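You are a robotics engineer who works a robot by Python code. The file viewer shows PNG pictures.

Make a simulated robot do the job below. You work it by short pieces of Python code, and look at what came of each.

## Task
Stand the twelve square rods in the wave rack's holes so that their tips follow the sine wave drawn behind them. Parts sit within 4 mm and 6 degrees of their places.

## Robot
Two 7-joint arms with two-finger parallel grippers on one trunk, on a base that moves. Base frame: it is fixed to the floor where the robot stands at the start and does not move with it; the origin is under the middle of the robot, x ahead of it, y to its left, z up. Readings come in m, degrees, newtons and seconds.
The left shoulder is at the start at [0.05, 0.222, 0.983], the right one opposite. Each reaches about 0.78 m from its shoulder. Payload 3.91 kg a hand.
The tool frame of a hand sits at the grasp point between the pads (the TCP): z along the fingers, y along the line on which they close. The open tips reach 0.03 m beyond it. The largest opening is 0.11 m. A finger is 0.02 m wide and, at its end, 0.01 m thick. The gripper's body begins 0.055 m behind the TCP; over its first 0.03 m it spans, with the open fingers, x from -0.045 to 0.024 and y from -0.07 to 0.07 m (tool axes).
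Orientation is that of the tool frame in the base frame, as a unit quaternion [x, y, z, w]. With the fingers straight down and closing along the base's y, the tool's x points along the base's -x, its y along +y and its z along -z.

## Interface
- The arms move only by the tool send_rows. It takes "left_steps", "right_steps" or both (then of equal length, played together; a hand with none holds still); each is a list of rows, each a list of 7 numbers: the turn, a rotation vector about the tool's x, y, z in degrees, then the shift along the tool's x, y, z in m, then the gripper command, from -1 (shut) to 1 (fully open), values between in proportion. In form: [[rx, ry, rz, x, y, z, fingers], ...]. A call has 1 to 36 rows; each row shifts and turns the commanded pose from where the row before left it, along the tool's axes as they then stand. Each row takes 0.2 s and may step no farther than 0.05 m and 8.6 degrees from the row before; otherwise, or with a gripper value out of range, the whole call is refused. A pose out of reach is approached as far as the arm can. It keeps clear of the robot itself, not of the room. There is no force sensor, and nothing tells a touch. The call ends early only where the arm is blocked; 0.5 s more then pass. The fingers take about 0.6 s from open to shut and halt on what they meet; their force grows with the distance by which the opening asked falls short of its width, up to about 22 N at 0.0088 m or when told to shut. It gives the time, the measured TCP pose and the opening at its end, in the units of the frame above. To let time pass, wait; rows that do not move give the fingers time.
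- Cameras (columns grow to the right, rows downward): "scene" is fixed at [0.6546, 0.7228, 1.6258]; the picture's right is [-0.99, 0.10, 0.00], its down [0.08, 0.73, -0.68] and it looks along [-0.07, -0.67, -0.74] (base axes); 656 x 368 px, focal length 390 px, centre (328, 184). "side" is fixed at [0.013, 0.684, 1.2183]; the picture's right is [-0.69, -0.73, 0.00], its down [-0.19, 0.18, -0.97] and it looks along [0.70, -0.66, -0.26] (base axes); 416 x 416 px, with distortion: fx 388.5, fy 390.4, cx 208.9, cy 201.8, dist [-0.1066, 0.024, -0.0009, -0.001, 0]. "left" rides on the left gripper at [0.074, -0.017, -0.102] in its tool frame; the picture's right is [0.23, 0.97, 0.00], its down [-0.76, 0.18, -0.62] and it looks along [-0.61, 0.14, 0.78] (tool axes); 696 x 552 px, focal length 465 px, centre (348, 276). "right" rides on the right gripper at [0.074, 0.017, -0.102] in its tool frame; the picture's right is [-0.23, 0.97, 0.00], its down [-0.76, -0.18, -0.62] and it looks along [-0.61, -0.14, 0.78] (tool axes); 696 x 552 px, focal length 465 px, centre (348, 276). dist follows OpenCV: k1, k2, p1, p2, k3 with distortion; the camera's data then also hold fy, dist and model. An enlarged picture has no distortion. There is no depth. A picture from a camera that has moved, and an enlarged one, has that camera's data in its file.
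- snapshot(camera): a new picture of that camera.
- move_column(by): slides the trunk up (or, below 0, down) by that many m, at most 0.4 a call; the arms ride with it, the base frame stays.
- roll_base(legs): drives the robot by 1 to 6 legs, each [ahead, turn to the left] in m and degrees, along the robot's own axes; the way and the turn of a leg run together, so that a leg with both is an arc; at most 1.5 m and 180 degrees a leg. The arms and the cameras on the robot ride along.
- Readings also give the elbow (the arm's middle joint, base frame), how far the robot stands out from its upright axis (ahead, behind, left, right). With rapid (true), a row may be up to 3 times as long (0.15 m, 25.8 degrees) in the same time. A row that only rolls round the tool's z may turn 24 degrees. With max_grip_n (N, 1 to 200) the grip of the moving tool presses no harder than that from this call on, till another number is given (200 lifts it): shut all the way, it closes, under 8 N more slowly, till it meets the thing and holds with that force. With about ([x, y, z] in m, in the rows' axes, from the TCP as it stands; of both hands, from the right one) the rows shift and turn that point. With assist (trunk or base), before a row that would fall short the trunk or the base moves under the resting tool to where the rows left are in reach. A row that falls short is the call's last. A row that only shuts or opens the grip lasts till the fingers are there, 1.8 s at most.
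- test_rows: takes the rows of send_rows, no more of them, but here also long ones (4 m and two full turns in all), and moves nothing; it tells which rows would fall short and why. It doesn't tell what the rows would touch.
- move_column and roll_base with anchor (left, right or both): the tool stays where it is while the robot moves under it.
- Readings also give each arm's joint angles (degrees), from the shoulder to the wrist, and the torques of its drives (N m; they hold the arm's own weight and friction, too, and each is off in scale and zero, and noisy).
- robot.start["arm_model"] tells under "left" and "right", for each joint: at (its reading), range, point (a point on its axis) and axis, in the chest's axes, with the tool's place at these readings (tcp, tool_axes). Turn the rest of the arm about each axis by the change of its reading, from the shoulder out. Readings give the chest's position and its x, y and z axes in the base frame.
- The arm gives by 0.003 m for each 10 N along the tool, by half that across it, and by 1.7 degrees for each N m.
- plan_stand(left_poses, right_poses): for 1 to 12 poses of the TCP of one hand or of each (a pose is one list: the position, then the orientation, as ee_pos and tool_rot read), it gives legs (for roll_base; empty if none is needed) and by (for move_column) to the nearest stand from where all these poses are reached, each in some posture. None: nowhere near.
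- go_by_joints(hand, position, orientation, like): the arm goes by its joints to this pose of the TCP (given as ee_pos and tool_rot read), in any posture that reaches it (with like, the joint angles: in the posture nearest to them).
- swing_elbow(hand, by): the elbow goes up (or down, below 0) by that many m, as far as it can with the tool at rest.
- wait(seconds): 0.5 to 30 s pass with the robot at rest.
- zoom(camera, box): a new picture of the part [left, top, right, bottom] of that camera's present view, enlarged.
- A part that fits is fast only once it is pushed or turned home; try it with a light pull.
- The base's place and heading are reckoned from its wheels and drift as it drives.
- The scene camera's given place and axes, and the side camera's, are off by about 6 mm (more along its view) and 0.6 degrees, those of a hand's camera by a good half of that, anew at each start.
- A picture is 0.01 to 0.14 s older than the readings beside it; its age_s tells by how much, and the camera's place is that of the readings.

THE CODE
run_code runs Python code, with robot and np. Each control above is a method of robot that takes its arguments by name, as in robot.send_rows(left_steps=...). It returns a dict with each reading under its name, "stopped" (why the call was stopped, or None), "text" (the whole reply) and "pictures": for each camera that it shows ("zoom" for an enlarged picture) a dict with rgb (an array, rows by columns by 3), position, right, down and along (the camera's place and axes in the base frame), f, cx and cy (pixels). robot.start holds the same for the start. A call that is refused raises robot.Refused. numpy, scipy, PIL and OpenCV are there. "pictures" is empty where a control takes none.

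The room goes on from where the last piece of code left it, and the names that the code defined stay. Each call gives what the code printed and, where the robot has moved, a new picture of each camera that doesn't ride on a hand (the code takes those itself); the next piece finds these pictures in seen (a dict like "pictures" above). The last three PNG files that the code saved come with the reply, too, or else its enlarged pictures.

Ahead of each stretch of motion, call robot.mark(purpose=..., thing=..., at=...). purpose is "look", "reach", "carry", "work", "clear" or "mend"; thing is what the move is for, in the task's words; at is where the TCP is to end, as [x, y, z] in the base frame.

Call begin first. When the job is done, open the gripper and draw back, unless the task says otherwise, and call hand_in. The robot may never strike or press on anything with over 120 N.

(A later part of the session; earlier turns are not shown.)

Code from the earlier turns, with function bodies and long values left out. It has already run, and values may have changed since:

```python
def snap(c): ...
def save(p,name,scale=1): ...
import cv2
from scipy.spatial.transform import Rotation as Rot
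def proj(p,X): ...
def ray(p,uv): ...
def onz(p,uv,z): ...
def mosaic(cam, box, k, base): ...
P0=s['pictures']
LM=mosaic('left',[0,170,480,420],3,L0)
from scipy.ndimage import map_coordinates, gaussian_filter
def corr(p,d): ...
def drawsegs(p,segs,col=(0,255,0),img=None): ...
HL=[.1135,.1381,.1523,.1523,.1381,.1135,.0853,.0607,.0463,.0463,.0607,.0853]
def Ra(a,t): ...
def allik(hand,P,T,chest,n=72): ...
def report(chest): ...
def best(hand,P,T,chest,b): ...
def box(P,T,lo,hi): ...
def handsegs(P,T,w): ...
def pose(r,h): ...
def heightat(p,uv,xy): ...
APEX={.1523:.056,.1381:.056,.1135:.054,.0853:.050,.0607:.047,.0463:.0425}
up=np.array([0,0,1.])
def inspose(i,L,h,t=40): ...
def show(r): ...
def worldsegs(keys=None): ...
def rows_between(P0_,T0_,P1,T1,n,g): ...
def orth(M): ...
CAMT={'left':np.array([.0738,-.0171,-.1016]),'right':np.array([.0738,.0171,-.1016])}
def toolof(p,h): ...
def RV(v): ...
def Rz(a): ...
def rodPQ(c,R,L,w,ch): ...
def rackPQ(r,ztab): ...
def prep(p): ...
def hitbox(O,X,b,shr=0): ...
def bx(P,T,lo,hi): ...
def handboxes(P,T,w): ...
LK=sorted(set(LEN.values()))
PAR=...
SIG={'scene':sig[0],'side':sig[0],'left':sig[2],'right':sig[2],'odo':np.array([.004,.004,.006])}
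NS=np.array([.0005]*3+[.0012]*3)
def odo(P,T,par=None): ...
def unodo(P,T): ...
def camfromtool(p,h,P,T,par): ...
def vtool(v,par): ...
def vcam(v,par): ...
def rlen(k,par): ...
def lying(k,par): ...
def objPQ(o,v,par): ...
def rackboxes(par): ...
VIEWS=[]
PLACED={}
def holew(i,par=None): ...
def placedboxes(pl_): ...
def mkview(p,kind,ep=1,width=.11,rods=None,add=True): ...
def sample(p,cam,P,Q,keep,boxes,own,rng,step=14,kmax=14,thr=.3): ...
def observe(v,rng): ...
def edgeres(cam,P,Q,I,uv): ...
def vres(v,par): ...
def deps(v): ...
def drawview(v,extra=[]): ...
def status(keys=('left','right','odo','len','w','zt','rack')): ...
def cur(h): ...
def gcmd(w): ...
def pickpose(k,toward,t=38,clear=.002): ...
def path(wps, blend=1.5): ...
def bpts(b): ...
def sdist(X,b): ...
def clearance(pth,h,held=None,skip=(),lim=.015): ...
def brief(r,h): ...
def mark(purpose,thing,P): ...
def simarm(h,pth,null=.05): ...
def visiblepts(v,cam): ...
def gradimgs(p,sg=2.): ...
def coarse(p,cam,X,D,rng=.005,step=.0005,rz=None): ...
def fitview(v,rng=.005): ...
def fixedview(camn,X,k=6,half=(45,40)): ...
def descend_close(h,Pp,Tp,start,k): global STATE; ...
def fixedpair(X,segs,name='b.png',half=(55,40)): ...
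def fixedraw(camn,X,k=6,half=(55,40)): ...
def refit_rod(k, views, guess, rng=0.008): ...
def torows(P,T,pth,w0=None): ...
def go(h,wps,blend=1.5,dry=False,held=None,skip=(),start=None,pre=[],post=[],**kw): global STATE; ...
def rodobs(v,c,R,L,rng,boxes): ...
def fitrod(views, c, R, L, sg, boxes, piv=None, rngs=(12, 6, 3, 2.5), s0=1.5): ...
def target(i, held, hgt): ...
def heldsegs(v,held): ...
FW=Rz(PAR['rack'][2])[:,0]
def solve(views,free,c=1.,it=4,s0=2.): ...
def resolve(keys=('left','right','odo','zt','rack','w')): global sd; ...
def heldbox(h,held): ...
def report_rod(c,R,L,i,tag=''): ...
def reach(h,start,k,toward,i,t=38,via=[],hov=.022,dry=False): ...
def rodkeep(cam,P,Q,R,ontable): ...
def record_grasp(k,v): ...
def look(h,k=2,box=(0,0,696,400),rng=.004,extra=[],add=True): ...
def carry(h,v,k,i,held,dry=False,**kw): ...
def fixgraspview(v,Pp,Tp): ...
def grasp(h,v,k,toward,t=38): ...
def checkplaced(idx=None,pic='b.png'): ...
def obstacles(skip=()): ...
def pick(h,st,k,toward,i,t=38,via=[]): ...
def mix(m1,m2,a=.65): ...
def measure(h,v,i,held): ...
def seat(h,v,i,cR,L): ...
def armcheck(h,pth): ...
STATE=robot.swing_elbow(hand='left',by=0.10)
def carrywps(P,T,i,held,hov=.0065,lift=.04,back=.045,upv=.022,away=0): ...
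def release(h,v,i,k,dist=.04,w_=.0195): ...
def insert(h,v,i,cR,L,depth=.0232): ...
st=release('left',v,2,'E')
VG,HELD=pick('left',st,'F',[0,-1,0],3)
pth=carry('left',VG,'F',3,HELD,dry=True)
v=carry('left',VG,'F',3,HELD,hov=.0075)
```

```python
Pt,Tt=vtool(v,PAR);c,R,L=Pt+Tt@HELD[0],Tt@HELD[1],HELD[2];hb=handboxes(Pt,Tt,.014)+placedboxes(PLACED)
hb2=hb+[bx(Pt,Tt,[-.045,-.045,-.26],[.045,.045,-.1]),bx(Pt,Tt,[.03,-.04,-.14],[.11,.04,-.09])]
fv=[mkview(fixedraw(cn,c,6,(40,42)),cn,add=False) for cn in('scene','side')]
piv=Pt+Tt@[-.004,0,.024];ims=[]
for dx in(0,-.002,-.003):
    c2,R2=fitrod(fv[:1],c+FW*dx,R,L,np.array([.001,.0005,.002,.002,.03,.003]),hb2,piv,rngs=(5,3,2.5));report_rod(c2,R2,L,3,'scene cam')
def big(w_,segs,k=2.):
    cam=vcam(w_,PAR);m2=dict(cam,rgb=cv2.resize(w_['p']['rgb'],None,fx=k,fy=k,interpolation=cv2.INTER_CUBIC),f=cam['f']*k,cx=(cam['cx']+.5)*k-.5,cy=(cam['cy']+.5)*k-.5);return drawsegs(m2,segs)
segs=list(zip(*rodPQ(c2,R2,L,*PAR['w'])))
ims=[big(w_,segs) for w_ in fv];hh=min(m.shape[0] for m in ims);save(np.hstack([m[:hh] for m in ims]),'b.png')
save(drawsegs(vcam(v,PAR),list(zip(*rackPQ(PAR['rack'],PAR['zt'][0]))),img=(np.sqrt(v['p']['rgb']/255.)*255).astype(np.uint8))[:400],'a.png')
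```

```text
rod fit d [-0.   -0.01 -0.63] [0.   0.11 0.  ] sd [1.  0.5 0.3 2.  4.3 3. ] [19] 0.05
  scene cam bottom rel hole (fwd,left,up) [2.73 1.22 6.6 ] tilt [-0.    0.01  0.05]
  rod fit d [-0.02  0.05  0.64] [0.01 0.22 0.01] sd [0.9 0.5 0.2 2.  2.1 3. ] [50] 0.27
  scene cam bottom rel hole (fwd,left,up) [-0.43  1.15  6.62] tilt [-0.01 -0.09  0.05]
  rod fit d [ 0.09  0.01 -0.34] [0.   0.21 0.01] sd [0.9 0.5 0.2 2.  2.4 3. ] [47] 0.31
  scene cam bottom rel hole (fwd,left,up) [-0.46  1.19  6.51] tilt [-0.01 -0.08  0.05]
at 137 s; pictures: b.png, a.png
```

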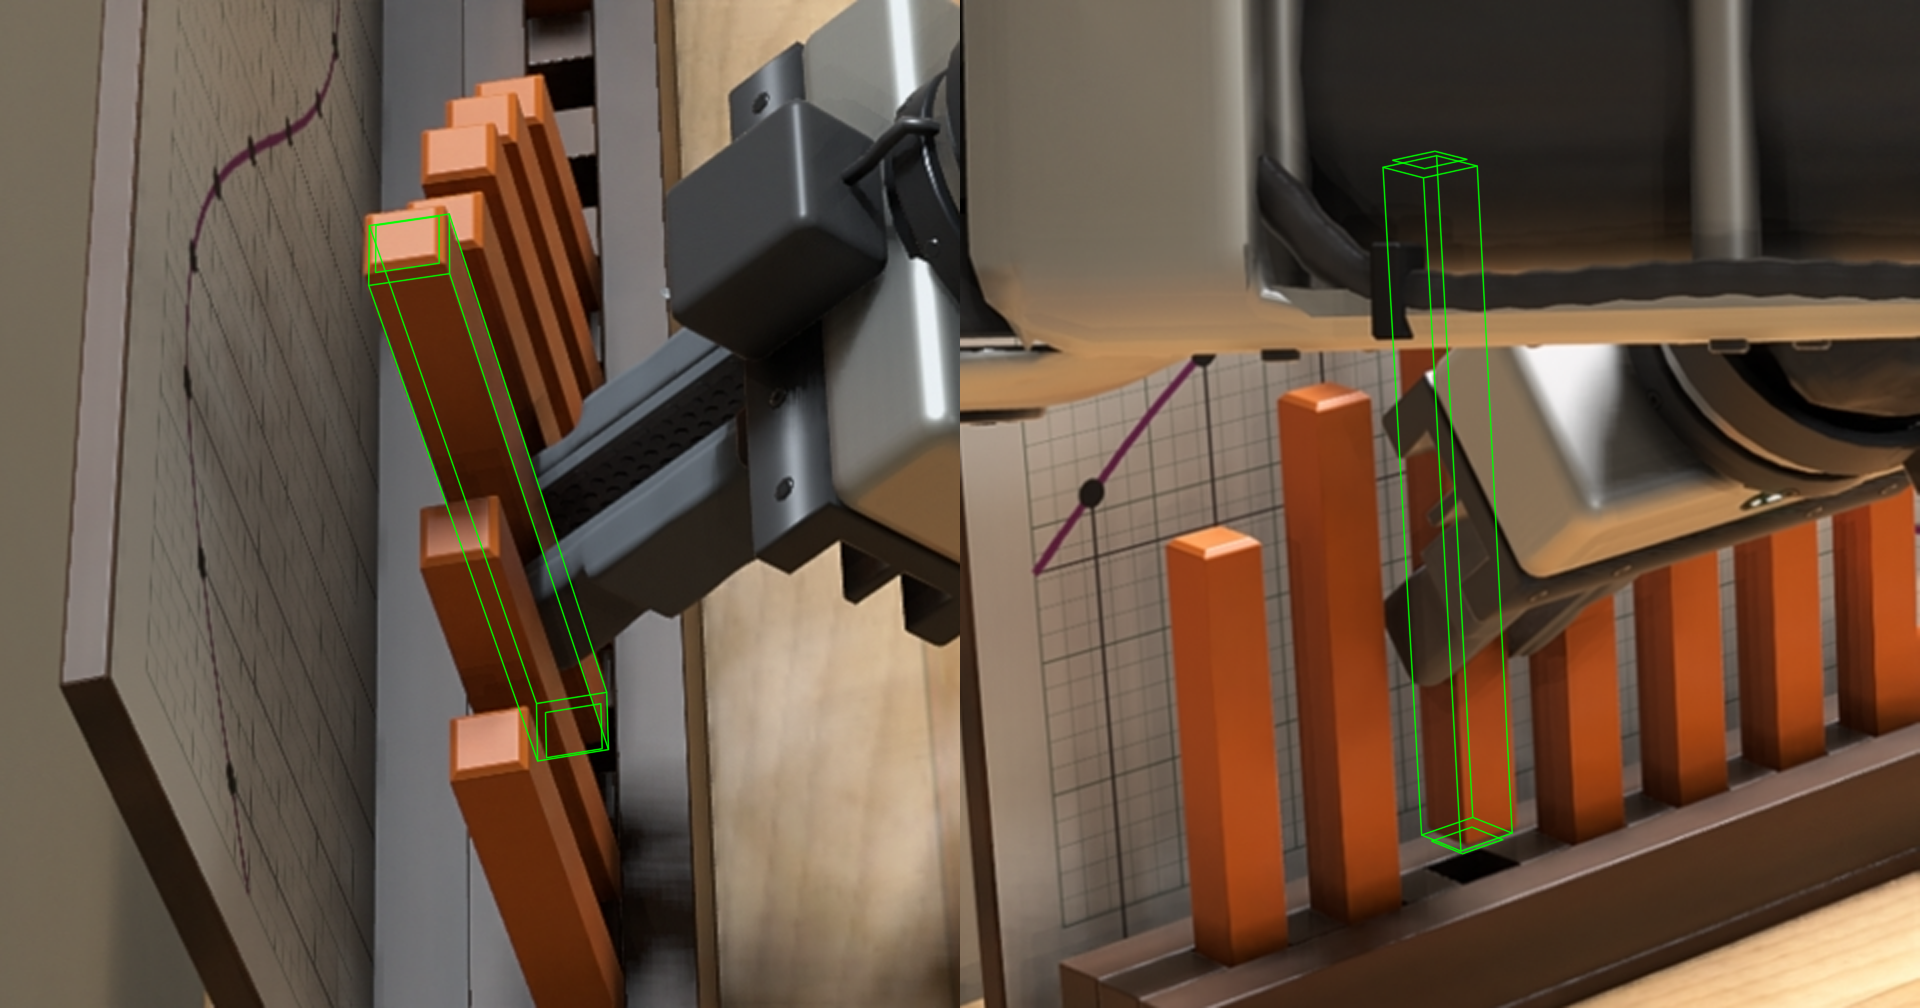

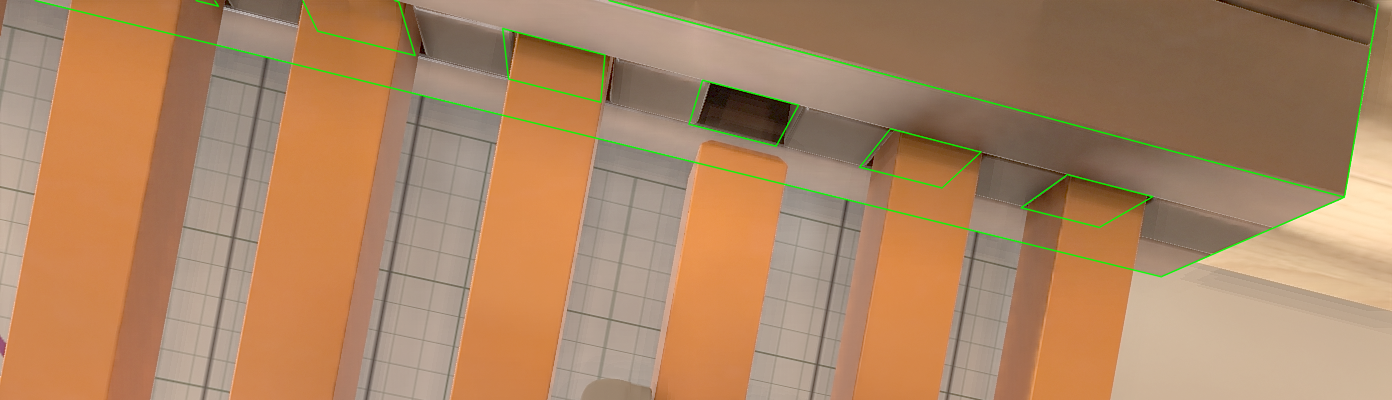

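```python
PAR['board']=np.array([.0435,0,-.0236])
def boardPQ(par):
    r=par['rack'];R=Rz(r[2]);c=np.array([r[0],r[1],r[3]]);b=par['board'];E=[]
    for i in range(12):
        u=(5.5-i)*r[4]+b[1];z=par['len'][LK.index(HL[i])]+b[2]
        E+=[[b[0],u,0,b[0],u,z],[b[0],u-.003,z,b[0],u+.003,z]]
    E=np.array(E);return E[:,:3]@R.T+c,E[:,3:]@R.T+c
_objPQ=objPQ
def objPQ(o,v,par): return boardPQ(par) if o=='board' else _objPQ(o,v,par)
def deps(v): return {v['kind'],v['id'],'odo','len','w','zt','rack'}|set(v['obs'])
def obsboard(v,rng=14):
    cam=vcam(v,PAR);P,Q=boardPQ(PAR);p=v['p'];H,W_=p['rgb'].shape[:2];gray=gaussian_filter(p['rgb'].astype(np.float32).max(-1),1.)
    boxes=(handboxes(*vtool(v,PAR),v['width']) if v['kind'] in CAMT else [])+placedboxes(v['placed'])+v['extra']+rackboxes(PAR)[:1];I=[];UV=[]
    def vis(X,m):
        U=proj(cam,X);ok=((X-cam['position'])@cam['along']>.05)&(U[:,0]>m)&(U[:,0]<W_-m)&(U[:,1]>m)&(U[:,1]<H-m)
        for b in boxes:ok&=~hitbox(cam['position'],X,b,-.003)
        return ok,U
    for i in range(12):
        X=P[2*i]+np.linspace(.05,.85,10)[:,None]*(Q[2*i]-P[2*i]);ok,U=vis(X,rng+8)
        d=U[-1]-U[0];d/=np.linalg.norm(d);n=np.array([-d[1],d[0]]);ts=np.arange(-rng-6,rng+6.1,.5)
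        for u in U[ok]:
            pr=np.mean([map_coordinates(gray,(u+o*d+ts[:,None]*n).T[::-1],order=1) for o in(-4,-2,0,2,4)],0);bg=np.median(pr)
            j=12+pr[12:-12].argmin()
            if pr[j]<.62*bg and min(pr[j-11],pr[j+11])>.8*bg:
                w_=np.clip(.5*(bg+pr[j])-pr[j-10:j+11],0,None);I.append(2*i);UV.append(u+n*(w_@ts[j-10:j+11])/w_.sum())
        ok,U=vis(Q[2*i][None],rng+22)
        if ok[0]:
            x0,y0=(U[0]-rng-20).astype(int);sub=gray[y0:y0+2*rng+41,x0:x0+2*rng+41];rad=.0027*cam['f']/((Q[2*i]-cam['position'])@cam['along'])
            m=(sub<.5*np.median(sub)).astype(np.uint8);kk=max(3,int(rad*.9)|1);m=cv2.morphologyEx(m,cv2.MORPH_OPEN,cv2.getStructuringElement(cv2.MORPH_ELLIPSE,(kk,kk)))
            n_,lab,stt,cen=cv2.connectedComponentsWithStats(m)
            if n_==2 and .4<stt[1,4]/(np.pi*rad**2)<1.5:
                for _ in range(3): I+=[2*i,2*i+1];UV+=[cen[1]+[x0,y0]]*2
    if I:v['obs']['board']=(np.array(I),np.array(UV))
VD=v;good=[w_ for w_ in VIEWS if w_ is not VD and w_['kind'] in CAMT and abs(w_['p']['along'][0])>.9]+[VIEWS[1]]
for w_ in good:obsboard(w_)
print([(w_['id'],len(w_['obs'].get('board',[[]])[0])) for w_ in good])
VIEWS.pop([w_['id'] for w_ in VIEWS].index(VD['id']))
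solve(good,['board'],c=3);print(PAR['board'])
resolve(('left','right','board','zt','rack'));VIEWS.append(VD)
print([(w_['id'],np.median(np.abs(edgeres(vcam(w_,PAR),*boardPQ(PAR),*w_['obs']['board']))).round(2)) for w_ in good if 'board' in w_['obs']])
_observe=observe
def observe(v,rng):
    _observe(v,rng)
    if v['kind'] in CAMT and abs(v['p']['along'][0])>.9: obsboard(v)
def refit(v):
    SIG[v['id']]=NS*3;PAR[v['id']][:]=0;v['obs']={};obsboard(v,18);solve([v],[v['id']],c=4,it=4)
    for r_ in(7,4,2.5):observe(v,r_);solve([v],[v['id']],c=r_/3,it=3)
    SIG[v['id']]=NS;print('refit',(PAR[v['id']]*1000).round(1),{k:len(o[0]) for k,o in v['obs'].items()},np.median(np.abs(v['r'])).round(2))
refit(v)
HELD=record_grasp('F',VG)
m1,m2=measure('left',v,3,HELD)
save(drawsegs(vcam(v,PAR),list(zip(*rackPQ(PAR['rack'],PAR['zt'][0])))+list(zip(*boardPQ(PAR))),img=(np.sqrt(v['p']['rgb']/255.)*255).astype(np.uint8)),'a.png')
ims=[big(w_,list(zip(*rodPQ(*m2,L,*PAR['w'])))) for w_ in fv];hh=min(m.shape[0] for m in ims);save(np.hstack([m[:hh] for m in ims]),'b.png')
```

```text
[('v11', 88), ('v13', 89), ('v15', 77), ('v18', 64), ('v21', 63), ('v25', 23), ('v28', 74), ('v30', 4), ('v1', 73)]
[ 0.04512257  0.00016519 -0.02372404]
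  left [ 4.8  -0.22  4.21 -1.32  3.91 -1.74] +- [0.4 0.2 0.5 0.9 1.2 0.8]
  right [ 0.49  2.26 -1.98  5.68 -3.78  4.57] +- [0.3 0.2 0.4 0.7 1.  0.7]
  board [ 45.21   0.09 -23.82] +- [0.2 0.1 0.3]
  zt [800.16] +- [0.3]
  rack [848.31  71.08  82.08 829.84  29.95  15.09 389.18  43.27] +- [1.  0.9 1.5 0.3 0.  0.  0.4 0.1]
[('v11', np.float64(0.36)), ('v13', np.float64(0.2)), ('v15', np.float64(0.12)), ('v18', np.float64(1.31)), ('v21', np.float64(0.34)), ('v25', np.float64(4.2)), ('v28', np.float64(0.51)), ('v30', np.float64(2.53)), ('v1', np.float64(0.19))]
refit [ 0.6  0.1 -0.4 -0.6  1.   0.7] {'rack': 45} 0.36
  rod fit d [-0.19  0.25 -0.23] [0. 0. 0.] sd [0.2 0.1 0.4 2.  2.  1. ] [88] 0.07
  in tool [-22.59  -0.24  12.69] [ 7.880e-01 -3.000e-04  6.157e-01] axis off 5.88 apex from foot 55.86
  predicted bottom rel hole (fwd,left,up) [1.67 1.16 6.71] tilt [-0.02  0.02 -0.  ]
  rod fit d [0.01 0.08 0.01] [-0.    0.    0.02] sd [0.1 0.  0.2 2.  2.9 1. ] [77] 0.06
  hand cam bottom rel hole (fwd,left,up) [1.67 1.06 6.71] tilt [-0.04  0.02  0.  ]
  rod fit d [ 0.01 -0.03 -0.88] [-0.   -0.2   0.01] sd [0.3 0.2 0.3 2.  4.7 2. ] [19] 0.45
  scene cam bottom rel hole (fwd,left,up) [2.35 1.08 6.69] tilt [-0.04  0.22  0.  ]
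at 137 s; pictures: a.png, b.png
```

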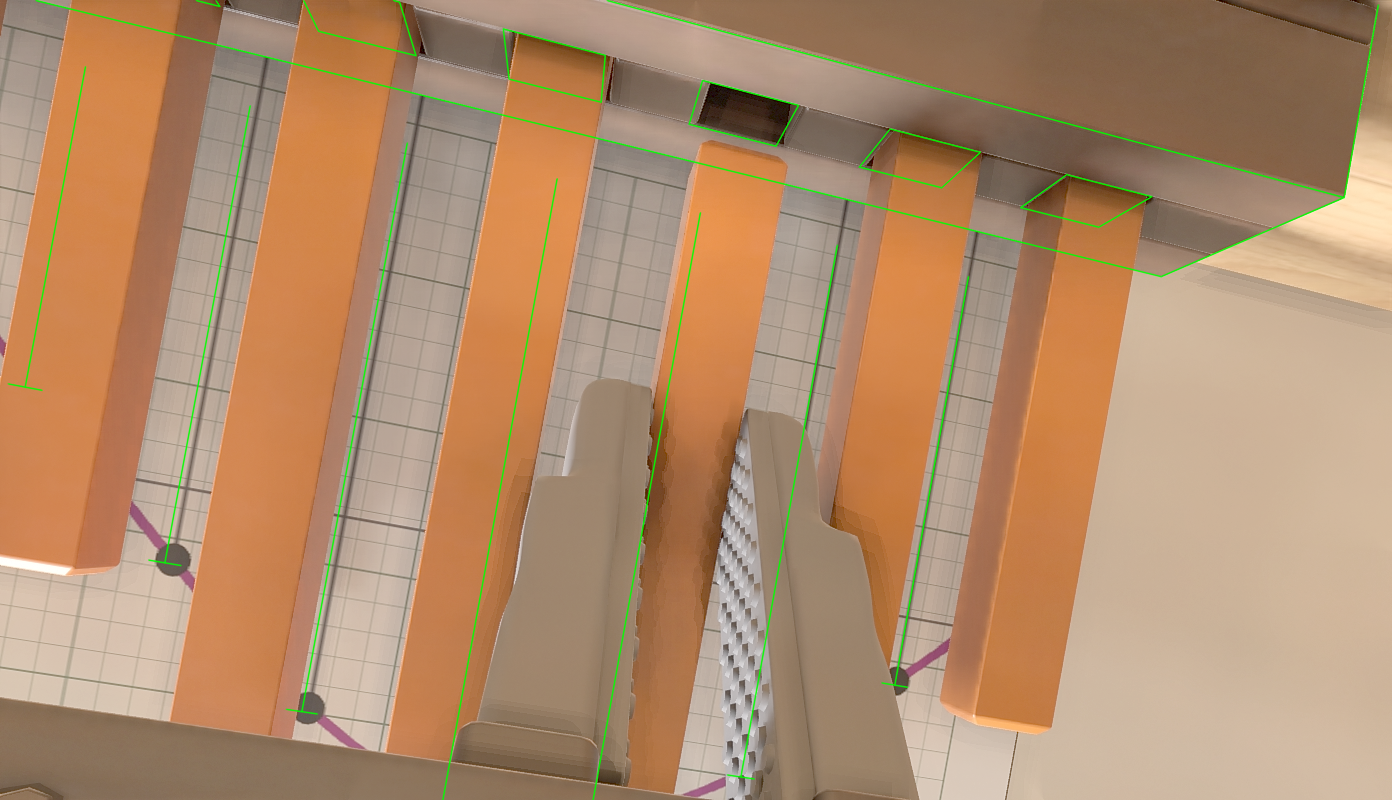

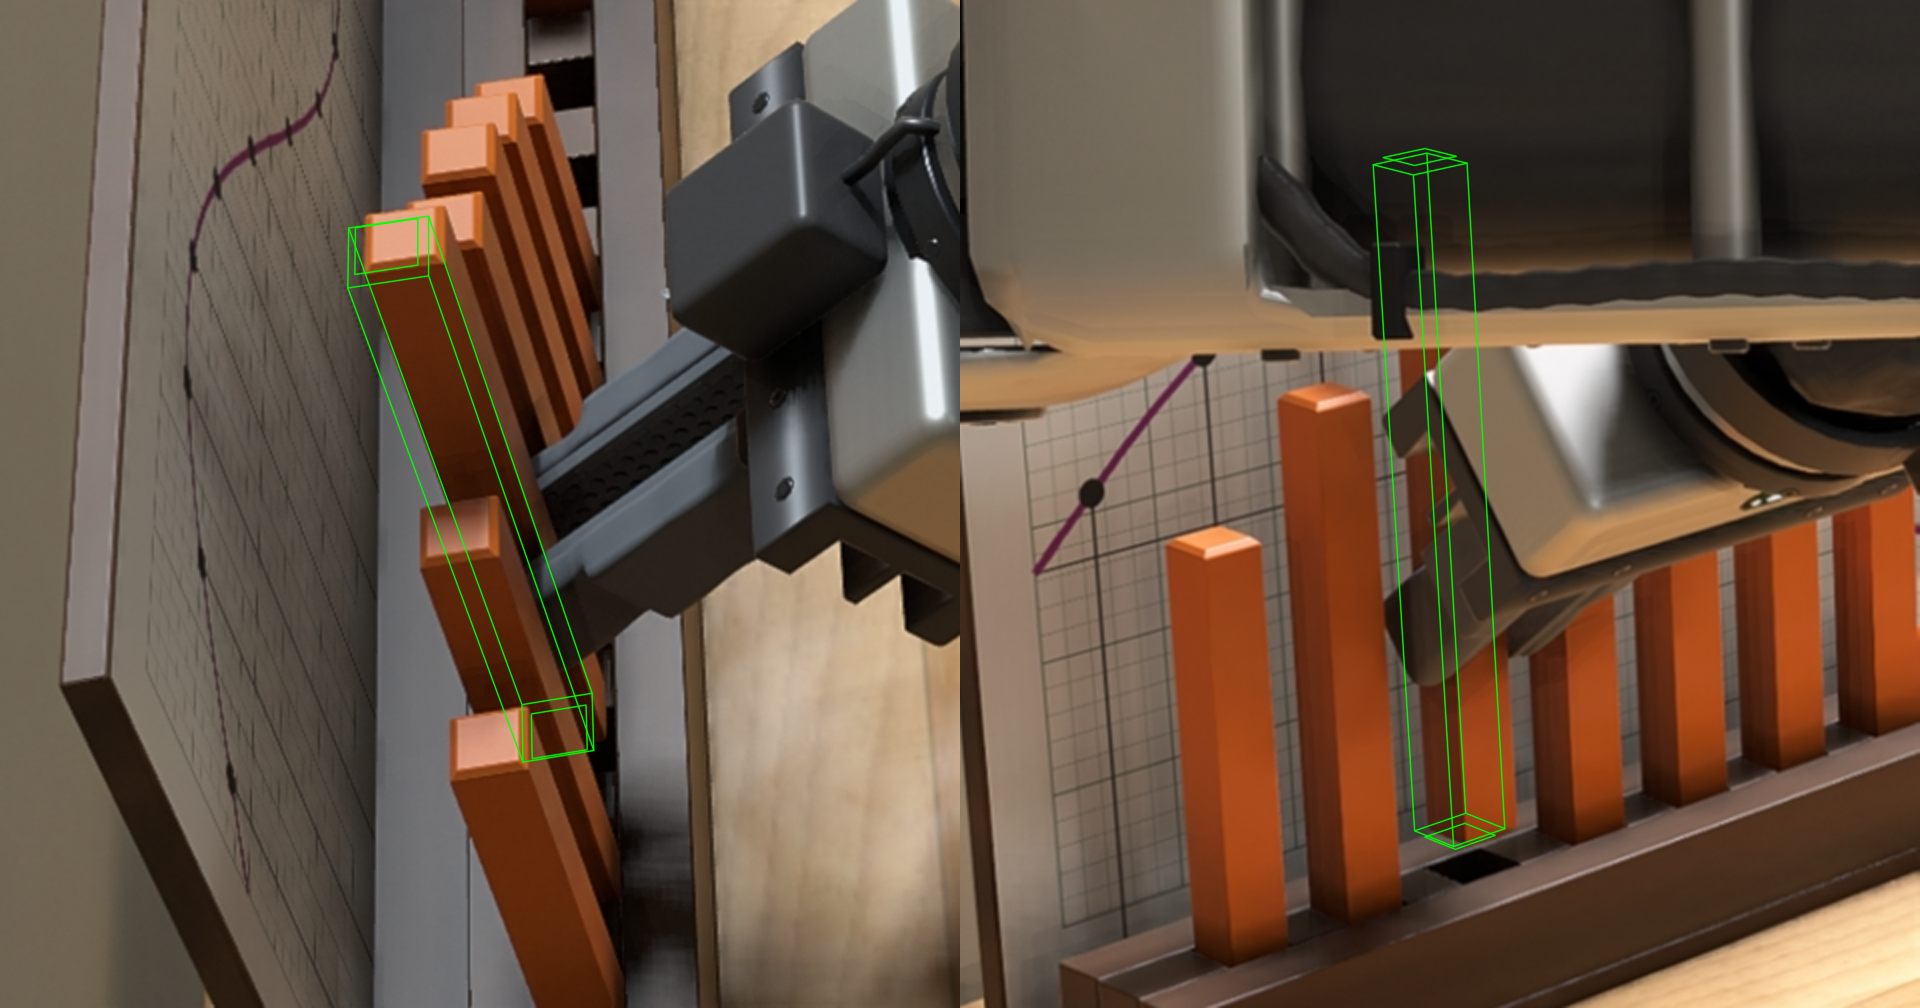

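```python
def obsboard(v,rng=14):
    cam=vcam(v,PAR);P,Q=boardPQ(PAR);p=v['p'];H,W_=p['rgb'].shape[:2];gray=gaussian_filter(p['rgb'].astype(np.float32).max(-1),1.)
    f=gaussian_filter(p['rgb'].astype(np.float32),(1,1,0))+1;org=((f[...,0]-f[...,2])/f.sum(-1)>.36)&(f[...,0]>60)
    boxes=(handboxes(*vtool(v,PAR),v['width']) if v['kind'] in CAMT else [])+rackboxes(PAR)[:1];rods=placedboxes(v['placed'])+v['extra'];I=[];UV=[]
    def vis(X,m):
        U=proj(cam,X);ok=((X-cam['position'])@cam['along']>.05)&(U[:,0]>m)&(U[:,0]<W_-m)&(U[:,1]>m)&(U[:,1]<H-m)
        for b in boxes:ok&=~hitbox(cam['position'],X,b,-.002)
        for b in rods:ok&=~hitbox(cam['position'],X,b,.002)
        return ok,U
    for i in range(12):
        X=P[2*i]+np.linspace(.05,.85,10)[:,None]*(Q[2*i]-P[2*i]);ok,U=vis(X,rng+8)
        d=U[-1]-U[0];d/=np.linalg.norm(d);n=np.array([-d[1],d[0]]);ts=np.arange(-rng-6,rng+6.1,.5)
        for u in U[ok]:
            pr=np.mean([map_coordinates(gray,(u+o*d+ts[:,None]*n).T[::-1],order=1) for o in(-4,-2,0,2,4)],0)
            j=12+pr[12:-12].argmin();bg=min(pr[j-11],pr[j+11]);uu=u+n*ts[j]
            if pr[j]<.6*bg and not org[int(uu[1]),int(uu[0])-4:int(uu[0])+5].any():
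                w_=np.clip(.5*(bg+pr[j])-pr[j-10:j+11],0,None);I.append(2*i);UV.append(u+n*(w_@ts[j-10:j+11])/w_.sum())
        ok,U=vis(Q[2*i][None],rng+22)
        if ok[0]:
            x0,y0=(U[0]-rng-20).astype(int);sub=gray[y0:y0+2*rng+41,x0:x0+2*rng+41];rad=.003*cam['f']/((Q[2*i]-cam['position'])@cam['along'])
            m=(sub<.42*np.median(sub)).astype(np.uint8);kk=max(3,int(rad*.9)|1);m=cv2.morphologyEx(m,cv2.MORPH_OPEN,cv2.getStructuringElement(cv2.MORPH_ELLIPSE,(kk,kk)))
            n_,lab,stt,cen=cv2.connectedComponentsWithStats(m)
            if n_==2 and .4<stt[1,4]/(np.pi*rad**2)<1.5:
                near=cv2.dilate(m,np.ones((5,5),np.uint8))>0
                if not org[y0:y0+2*rng+41,x0:x0+2*rng+41][near&(m==0)].mean()>.08:
                    for _ in range(3): I+=[2*i,2*i+1];UV+=[cen[1]+[x0,y0]]*2
    v['obs'].pop('board',None)
    if I:v['obs']['board']=(np.array(I),np.array(UV))
def refit(v):
    SIG[v['id']]=NS*[3,3,3,1.5,1.5,1.5];PAR[v['id']][:]=0;v['obs']={};obsboard(v,18)
    if 'board' not in v['obs']: print('no landmarks');SIG[v['id']]=NS;return fitview(v,.004)
    solve([v],[v['id']],c=4,it=4);print('  board only',(PAR[v['id']]*1000).round(1),len(v['r']),np.unique(v['obs']['board'][0]))
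    for r_ in(4,3,2.5):observe(v,r_);solve([v],[v['id']],c=r_/3,it=3)
    SIG[v['id']]=NS;print('  refit',(PAR[v['id']]*1000).round(1),{k:len(o[0]) for k,o in v['obs'].items()},np.median(np.abs(v['r'])).round(2))
for w_ in good[:-1]+[v]:print(w_['id']);refit(w_)
resolve(('left','right','board','zt','rack'))
refit(v);HELD=record_grasp('F',VG)
m1,m2=measure('left',v,3,HELD)
save(drawsegs(vcam(v,PAR),list(zip(*rackPQ(PAR['rack'],PAR['zt'][0])))+list(zip(*boardPQ(PAR))),img=(np.sqrt(v['p']['rgb']/255.)*255).astype(np.uint8)),'a.png')
ims=[big(w_,list(zip(*rodPQ(*m2,L,*PAR['w'])))) for w_ in fv];hh=min(m.shape[0] for m in ims);save(np.hstack([m[:hh] for m in ims]),'b.png')
```

```text
v11
  board only [-0.4  1.8  0.   0.4  0.1 -0.9] 92 [ 0  1  2  4  8 10 12 13 14 15 16 17]
  refit [-0.4  1.7  0.1  0.4  0.9 -0.1] {'rack': 90, 'board': 90} 0.33
v13
  board only [ 0.9 -0.7  0.1 -0.3  0.  -0.3] 96 [ 0  2  4 10 12 13 14 15 16 17 18 19]
  refit [ 0.9 -0.8  0.2  0.   0.6  0.3] {'rack': 87, 'board': 96} 0.22
v15
  board only [-0.4 -1.5 -0.7 -0.1  0.1 -0.5] 95 [ 6  8 10 14 16 17 18 19 20 21 22 23]
  refit [-0.4 -1.5 -0.6 -0.1  0.5 -0.9] {'rack': 105, 'board': 98} 0.19
v18
  board only [ 1.2 -0.6  0.7 -0.4 -0.2 -0.1] 62 [14 15 16 17 18 19 20 21]
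  refit [ 1.4 -0.6  0.6 -0.1 -0.2 -0.1] {'rack': 45, 'board': 64} 0.2
v21
  board only [-0.5 -0.1  1.1 -0.1 -0.  -0.2] 64 [10 12 13 14 15 16 17 20 22]
  refit [-0.2 -0.   1.   0.5 -0.2 -0.4] {'rack': 87, 'board': 64} 0.23
v25
  board only [ 0.2 -0.1  0.  -0.5  0.1  0.1] 28 [2 4 6]
  refit [ 0.7 -0.2 -0.6 -0.6 -0.   0.1] {'K': 5, 'rack': 9, 'board': 28} 0.28
v28
  board only [-1.4 -0.7 -0.4 -1.1 -0.1  0.6] 89 [ 0  1  2  6  8 12 13 14 15 16 17 18 19]
  refit [-1.3 -0.8 -0.2 -1.1  0.6  0.9] {'rack': 74, 'board': 89} 0.28
v30
  board only [-1.   0.9  0.  -0.2  0.  -0. ] 27 [0 4 6 8]
  refit [-0.2  0.7 -0.1 -0.1  0.1 -0.1] {'rack': 53, 'board': 27} 0.46
v32
  board only [-1.  -0.8  0.3 -0.1  0.1  0.2] 38 [ 0  2  8 10 11]
  refit [-0.7 -0.8  0.2 -0.7 -0.2  0.3] {'rack': 43, 'board': 38} 0.29
  left [ 4.72 -0.16  4.21 -1.06  4.06 -1.97] +- [0.4 0.2 0.4 0.8 1.1 0.8]
  right [ 0.53  2.24 -1.82  5.81 -3.95  4.28] +- [0.3 0.2 0.4 0.6 1.  0.7]
  board [ 4.544e+01 -4.000e-02 -2.391e+01] +- [0.1 0.1 0.3]
  zt [800.12] +- [0.3]
  rack [848.29  71.18  82.37 829.77  29.93  15.09 389.17  43.24] +- [1.  0.9 1.4 0.3 0.  0.  0.4 0.1]
  board only [-0.8 -0.8  0.1 -0.   0.1  0.2] 37 [ 0  2  8 10 11]
  refit [-0.7 -0.8  0.1 -0.   0.2  0.1] {'rack': 43, 'board': 38} 0.29
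  rod fit d [-0.2   0.24 -0.22] [0. 0. 0.] sd [0.2 0.1 0.4 2.  2.  1. ] [88] 0.07
  in tool [-22.64  -0.18  12.71] [ 7.880e-01 -6.000e-04  6.157e-01] axis off 5.84 apex from foot 55.82
  predicted bottom rel hole (fwd,left,up) [0.46 0.3  7.29] tilt [-0.01 -0.02 -0.06]
  rod fit d [0.01 0.08 0.01] [-0.    0.    0.02] sd [0.1 0.  0.2 2.  2.9 1. ] [77] 0.06
  hand cam bottom rel hole (fwd,left,up) [0.45 0.21 7.28] tilt [-0.03 -0.03 -0.05]
  rod fit d [-0.01  0.02  0.69] [ 0.   -0.01 -0.01] sd [0.3 0.2 0.1 2.  1.9 2. ] [52] 0.23
  scene cam bottom rel hole (fwd,left,up) [-0.25  0.19  7.29] tilt [-0.02 -0.02 -0.06]
at 137 s; pictures: a.png, b.png
```

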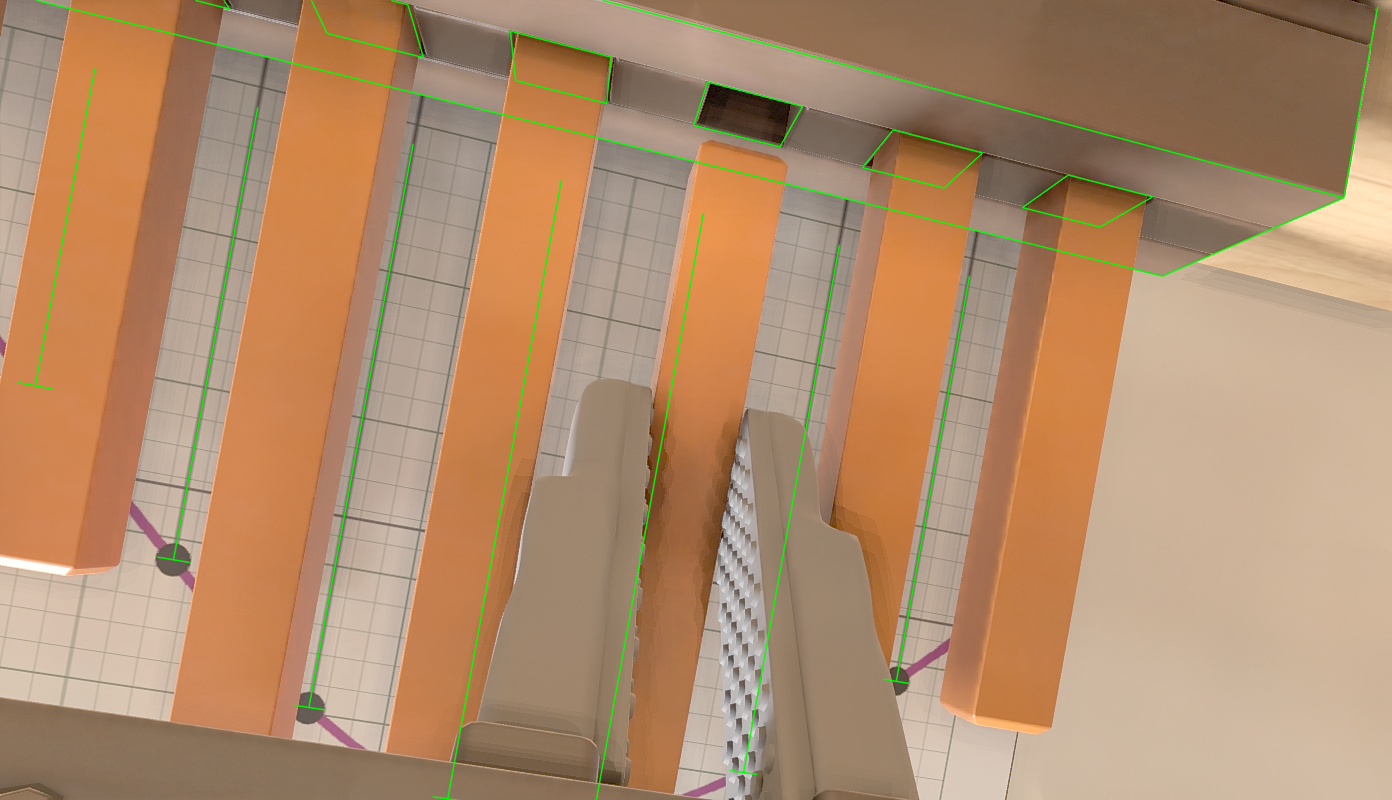

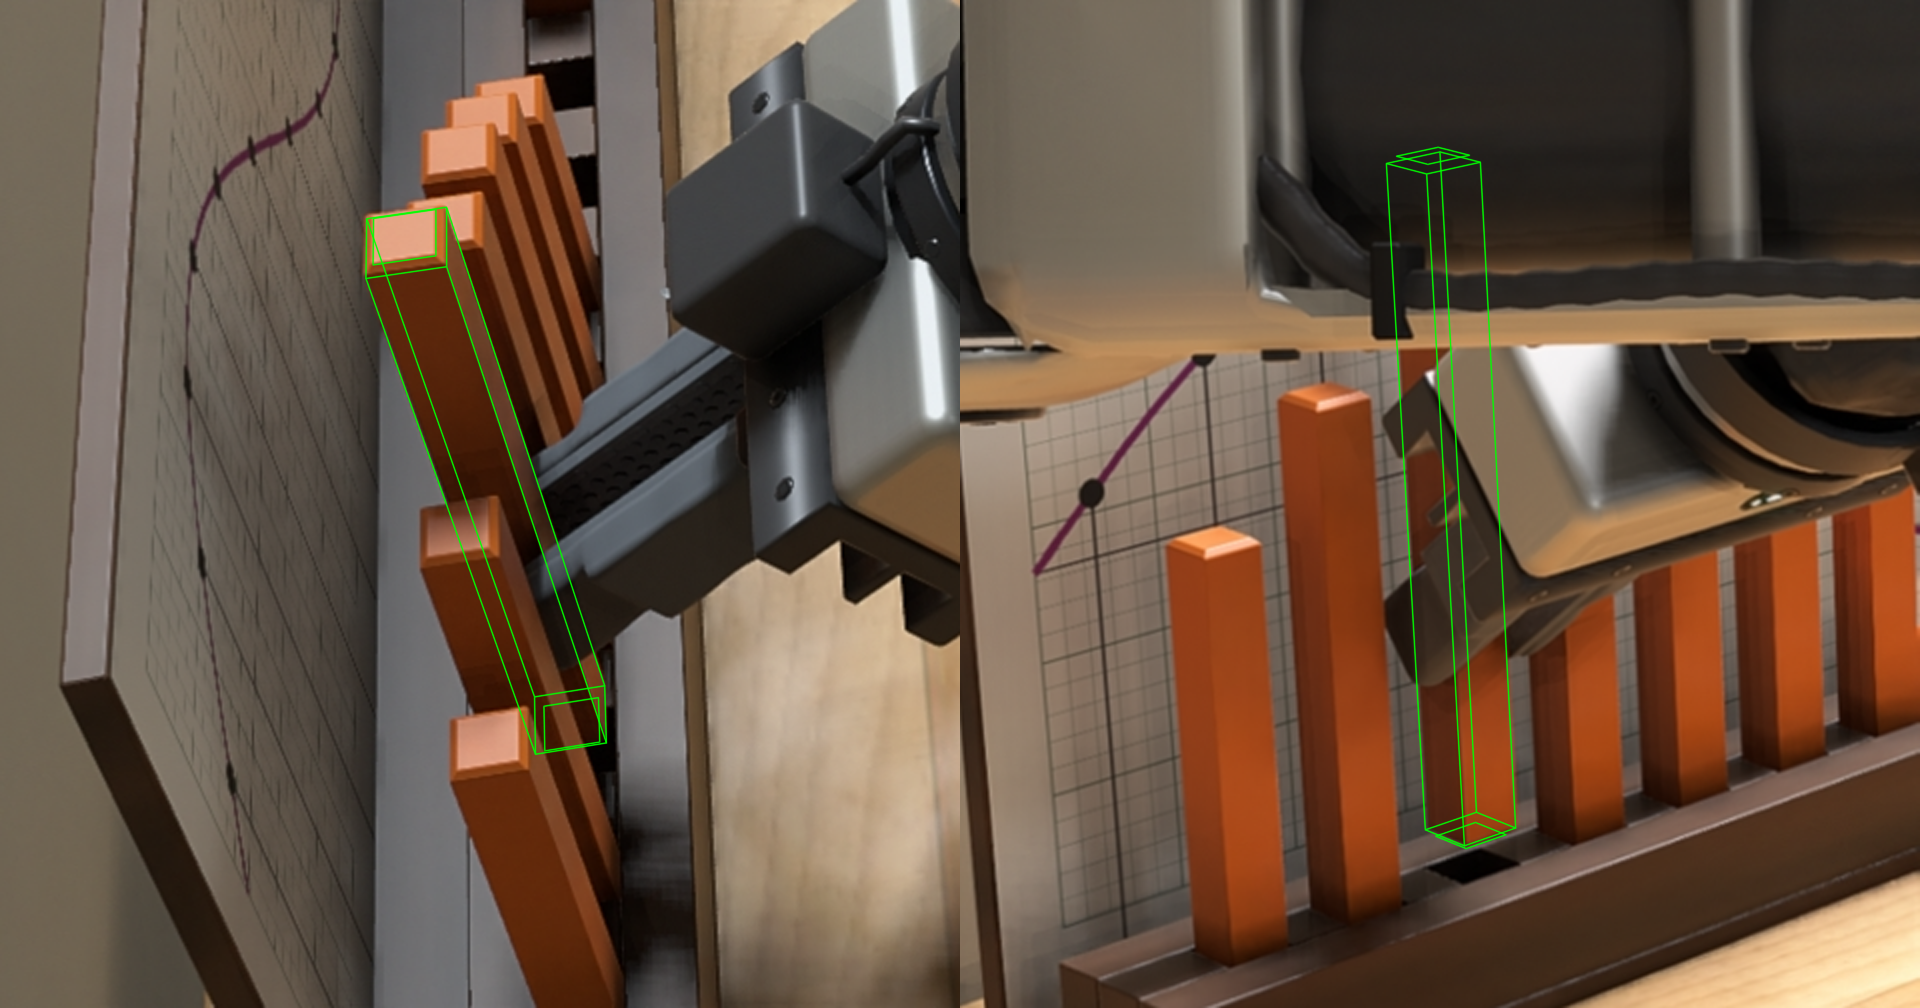

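```python
def look(h,k=2,box=(0,0,696,400),rng=.004,extra=[],add=True):
    p=snap(h);v=mkview(mosaic(h,list(box),k,p),h,width=STATE[h+'_width'],add=add);v['extra']=extra
    try:
        if abs(p['along'][0])>.9: refit(v)
        else: fitview(v,rng)
    except Exception as e:
        print('no features');PAR[v['id']][:]=0;v['obs']={}
    return v
v,o,e=seat('left',v,3,mix(m1,m2,.8),HELD[2])
```

```text
6 rows; every row is in reach {'fing-in4': (5.7, 3.0), 'fing-in2': (4.9, 0.0), 'rod-rack': (-13.6, 4.5), 'rod-in2': (14.7, 0.0), 'rod-in4': (14.9, 3.5), 'rod-table': (6.5, 6.0)}
t 139.1 stop None left [0.8156, 0.1739, 0.8723] w 0.0136 q [84.0, 46.4, -105.6, 118.8, 22.1, -72.5, 96.0] elbow [0.5742, 0.4213, 1.0693] chest [0.3068, -0.0002, 1.0965]
  off mm [ 0.4 -0.5 -0.7] deg [-0.   -0.   -0.01]
  board only [-1.3 -0.4  0.   0.2  0.   0.2] 23 [ 0  8 10]
  refit [-1.2 -0.4  0.1  1.2 -0.2 -0.1] {'rack': 38, 'board': 23} 0.33
  seated (by hand pose) bottom rel hole (fwd,left,up) [ -0.64  -0.16 -23.53] tilt [-0.01 -0.06 -0.01]
at 139 s; pictures: scene, side, a.png, b.png
```

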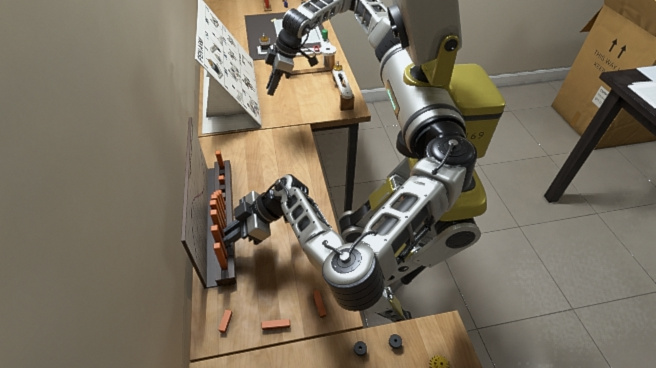

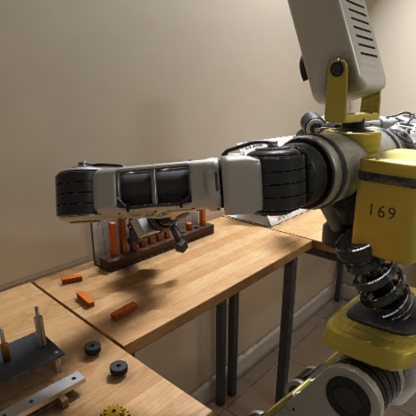

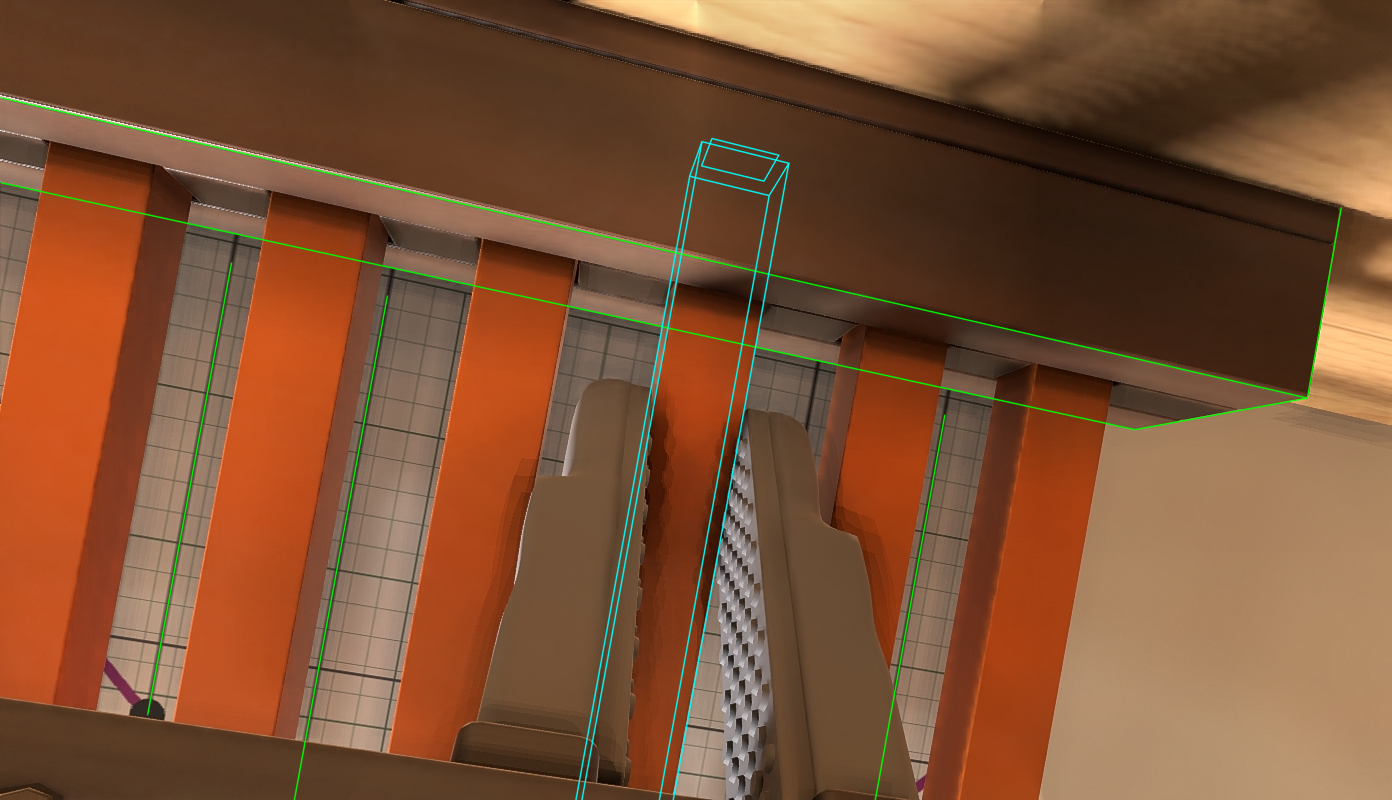

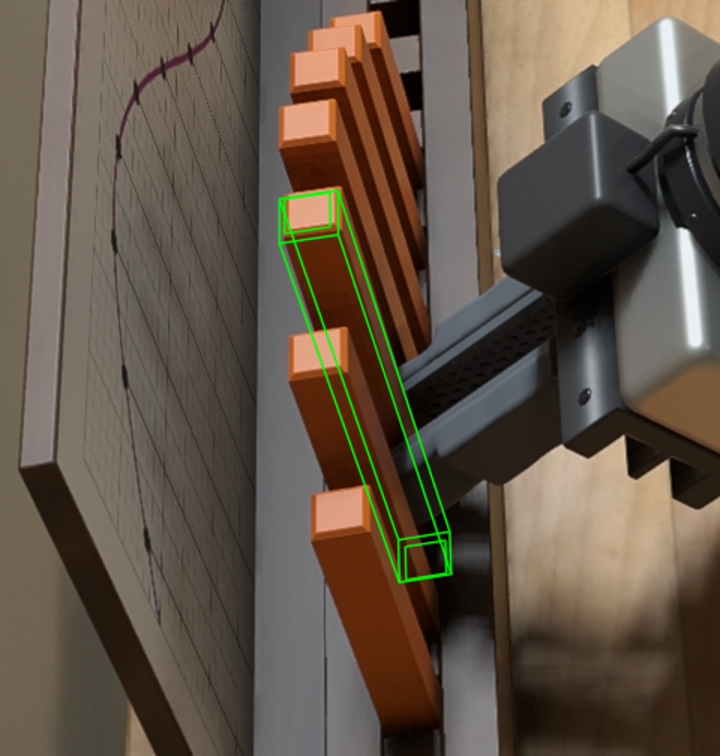

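```python
st=release('left',v,3,'F')
APEX[.0463]=.0432
for t in(32,35):
    Pp,Tp=pickpose('K',[0,-1,0],t,.001);rv=Rot.from_matrix(st[1].T@Tp).as_rotvec()
    via=[(np.array([.765,.31,.905]),st[1]@RV(rv*.55),.028)]
    pth=reach('left',st,'K',[0,-1,0],9,t=t,via=via,dry=True);armcheck('left',pth);print(clearance(pth,'left',lim=.04))
    print(robot.test_rows(left_steps=torows(*st,pth+[(Pp,Tp,.028)],.02))['text'],clearance([(Pp+up*.02,Tp,.028),(Pp,Tp,.028)],'left',lim=.05))
```

```text
4 rows; every row is in reach {'fing-in4': (2.3, 1.0), 'fing-in2': (2.0, 0.0)}
t 140.5 stop None left [0.7821, 0.1727, 0.8972] w 0.0195 q [88.2, 48.8, -105.7, 127.7, 25.1, -78.4, 97.1] elbow [0.5673, 0.4331, 1.0821] chest [0.3062, 0.0005, 1.0933]
  off mm [-1.   1.1 -0. ] deg [-0.09 -0.05 -0.05]
17 rows; every row is in reach {'fing-K': (11.5, 17.0)}
  arm: end q [ 82.  41. -92.  31. 122. -96.  62.] margin 17 lowest elbow 1.059 end elbow [0.59 0.4  1.06] forearm axis to {}
{'fing-in4': (np.float64(19.5), 0.0), 'fing-in1': (np.float64(21.4), 3.5), 'fing-in2': (np.float64(18.7), 0.0), 'fing-in3': (np.float64(18.2), 0.0), 'fing-K': (np.float64(11.5), 16.0), 'fing-table': (np.float64(23.0), 16.0)}
every row is in reach {'fing-table': (np.float64(1.0), 1.0), 'fing-K': (np.float64(7.0), 1.0)}
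17 rows; every row is in reach {'fing-K': (11.5, 17.0)}
  arm: end q [  81.   37.  -93.   21.  124. -100.   57.] margin 15 lowest elbow 1.054 end elbow [0.6  0.39 1.05] forearm axis to {}
{'fing-in4': (np.float64(19.5), 0.0), 'fing-in1': (np.float64(21.7), 3.5), 'fing-in2': (np.float64(18.7), 0.0), 'fing-in3': (np.float64(18.2), 0.0), 'fing-K': (np.float64(11.5), 16.0), 'fing-table': (np.float64(23.0), 16.0)}
every row is in reach {'fing-table': (np.float64(1.0), 1.0), 'fing-K': (np.float64(7.0), 0.5)}
at 141 s; pictures: scene, side
```

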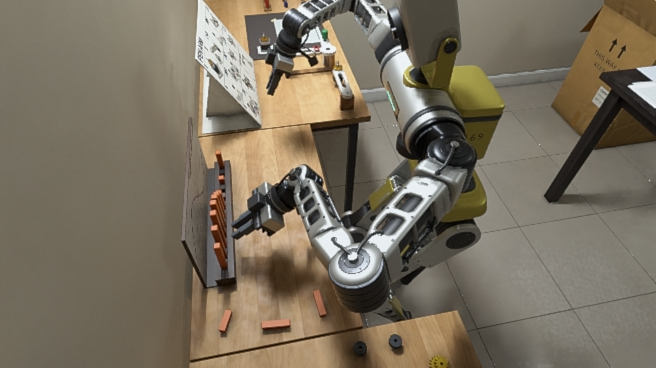

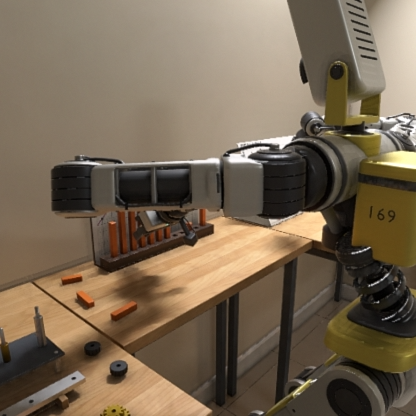

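```python
cl=vcam(VIEWS[2],PAR)
for u in[(500,42),(700,66),(900,90),(1050,108),(1300,140)]:print('skirting foot',onz(cl,u,0).round(3))
cs=vcam(VIEWS[0],PAR);print('table back edge',onz(cs,(122,1300),.8).round(3),onz(cs,(138,830),.8).round(3),onz(cs,(170,45),.8).round(3))
save(LM['rgb'][:200,480:1400],'a.png',1.5)
Pp,Tp=pickpose('K',[0,-1,0],32,.001);X=np.vstack([bpts(b) for b in handboxes(Pp,Tp,.028)]);print('hand max along rack-forward',((X-holew(1))@FW).max(),'wrist',(Pp-Tp[:,2]*.19),(Pp-Tp[:,2]*.19-holew(1))@FW)
print('skirting',(onz(cl,(900,90),0)-holew(1))@FW,'table edge',(onz(cs,(122,1300),.8)-holew(1))@FW)
```

```text
skirting foot [ 1.003 -0.161  0.   ]
skirting foot [0.985 0.035 0.   ]
skirting foot [0.965 0.235 0.   ]
skirting foot [0.95  0.389 0.   ]
skirting foot [0.927 0.652 0.   ]
table back edge [0.9   0.398 0.8  ] [0.916 0.212 0.8  ] [ 0.954 -0.271  0.8  ]
hand max along rack-forward 0.09161386931023409 wrist [0.8659805  0.47792997 0.99298522] 0.051062530450453406
skirting 0.13007917403370922 table edge 0.07877430181531143
at 141 s; pictures: a.png
```

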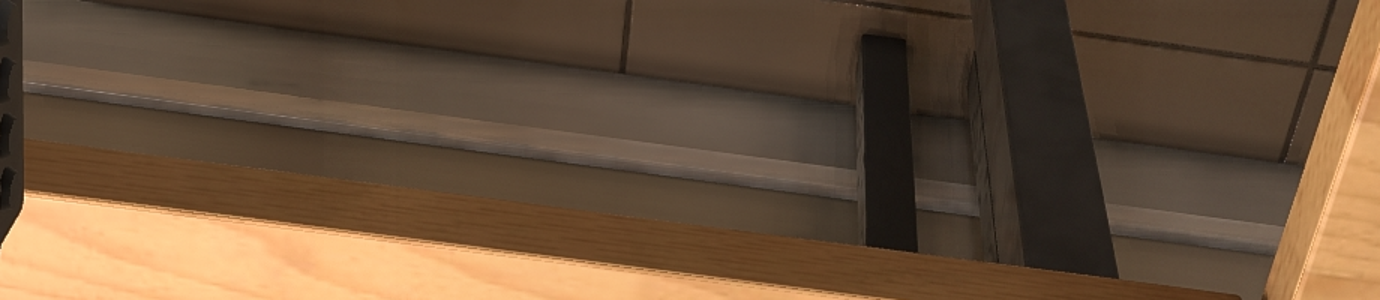

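```python
def crop2lm(u): return (u[0]/1.5+480,u[1]/1.5)
for u in[(100,3),(625,72),(850,104),(1120,141),(1283,163)]:
    X=onz(cl,crop2lm(u),0);print('skirting foot',X.round(3),round((X-holew(1))@FW,4))
# skirting top: front edge and wall edge
def onplane(p,uv,off):
    d=ray(p,uv);t=(off-(p['position']-holew(1))@FW)/(d@FW);return p['position']+t*d
off=(onz(cl,crop2lm((625,72)),0)-holew(1))@FW
for a,b in(((600,138),(600,166)),((600,158),(600,166))):
    X=onplane(cl,crop2lm(a),off);Y=onz(cl,crop2lm(b),X[2]);print('top z',X[2].round(3),'wall',round((Y-holew(1))@FW,4))
P0s=corr(P0['side'],PAR['side']);m=mosaic('side',[0,240,120,330],6,P0['side']);save(m,'a.png',1.5)
save(mosaic('scene',[165,270,275,368],6,P0['scene']),'b.png',1.5)
```

```text
skirting foot [ 0.949 -0.116  0.   ] 0.0847
skirting foot [0.919 0.224 0.   ] 0.0833
skirting foot [0.908 0.375 0.   ] 0.0845
skirting foot [0.893 0.561 0.   ] 0.085
skirting foot [0.884 0.675 0.   ] 0.085
top z 0.091 wall 0.1035
top z 0.116 wall 0.089
at 141 s; pictures: a.png, b.png
```

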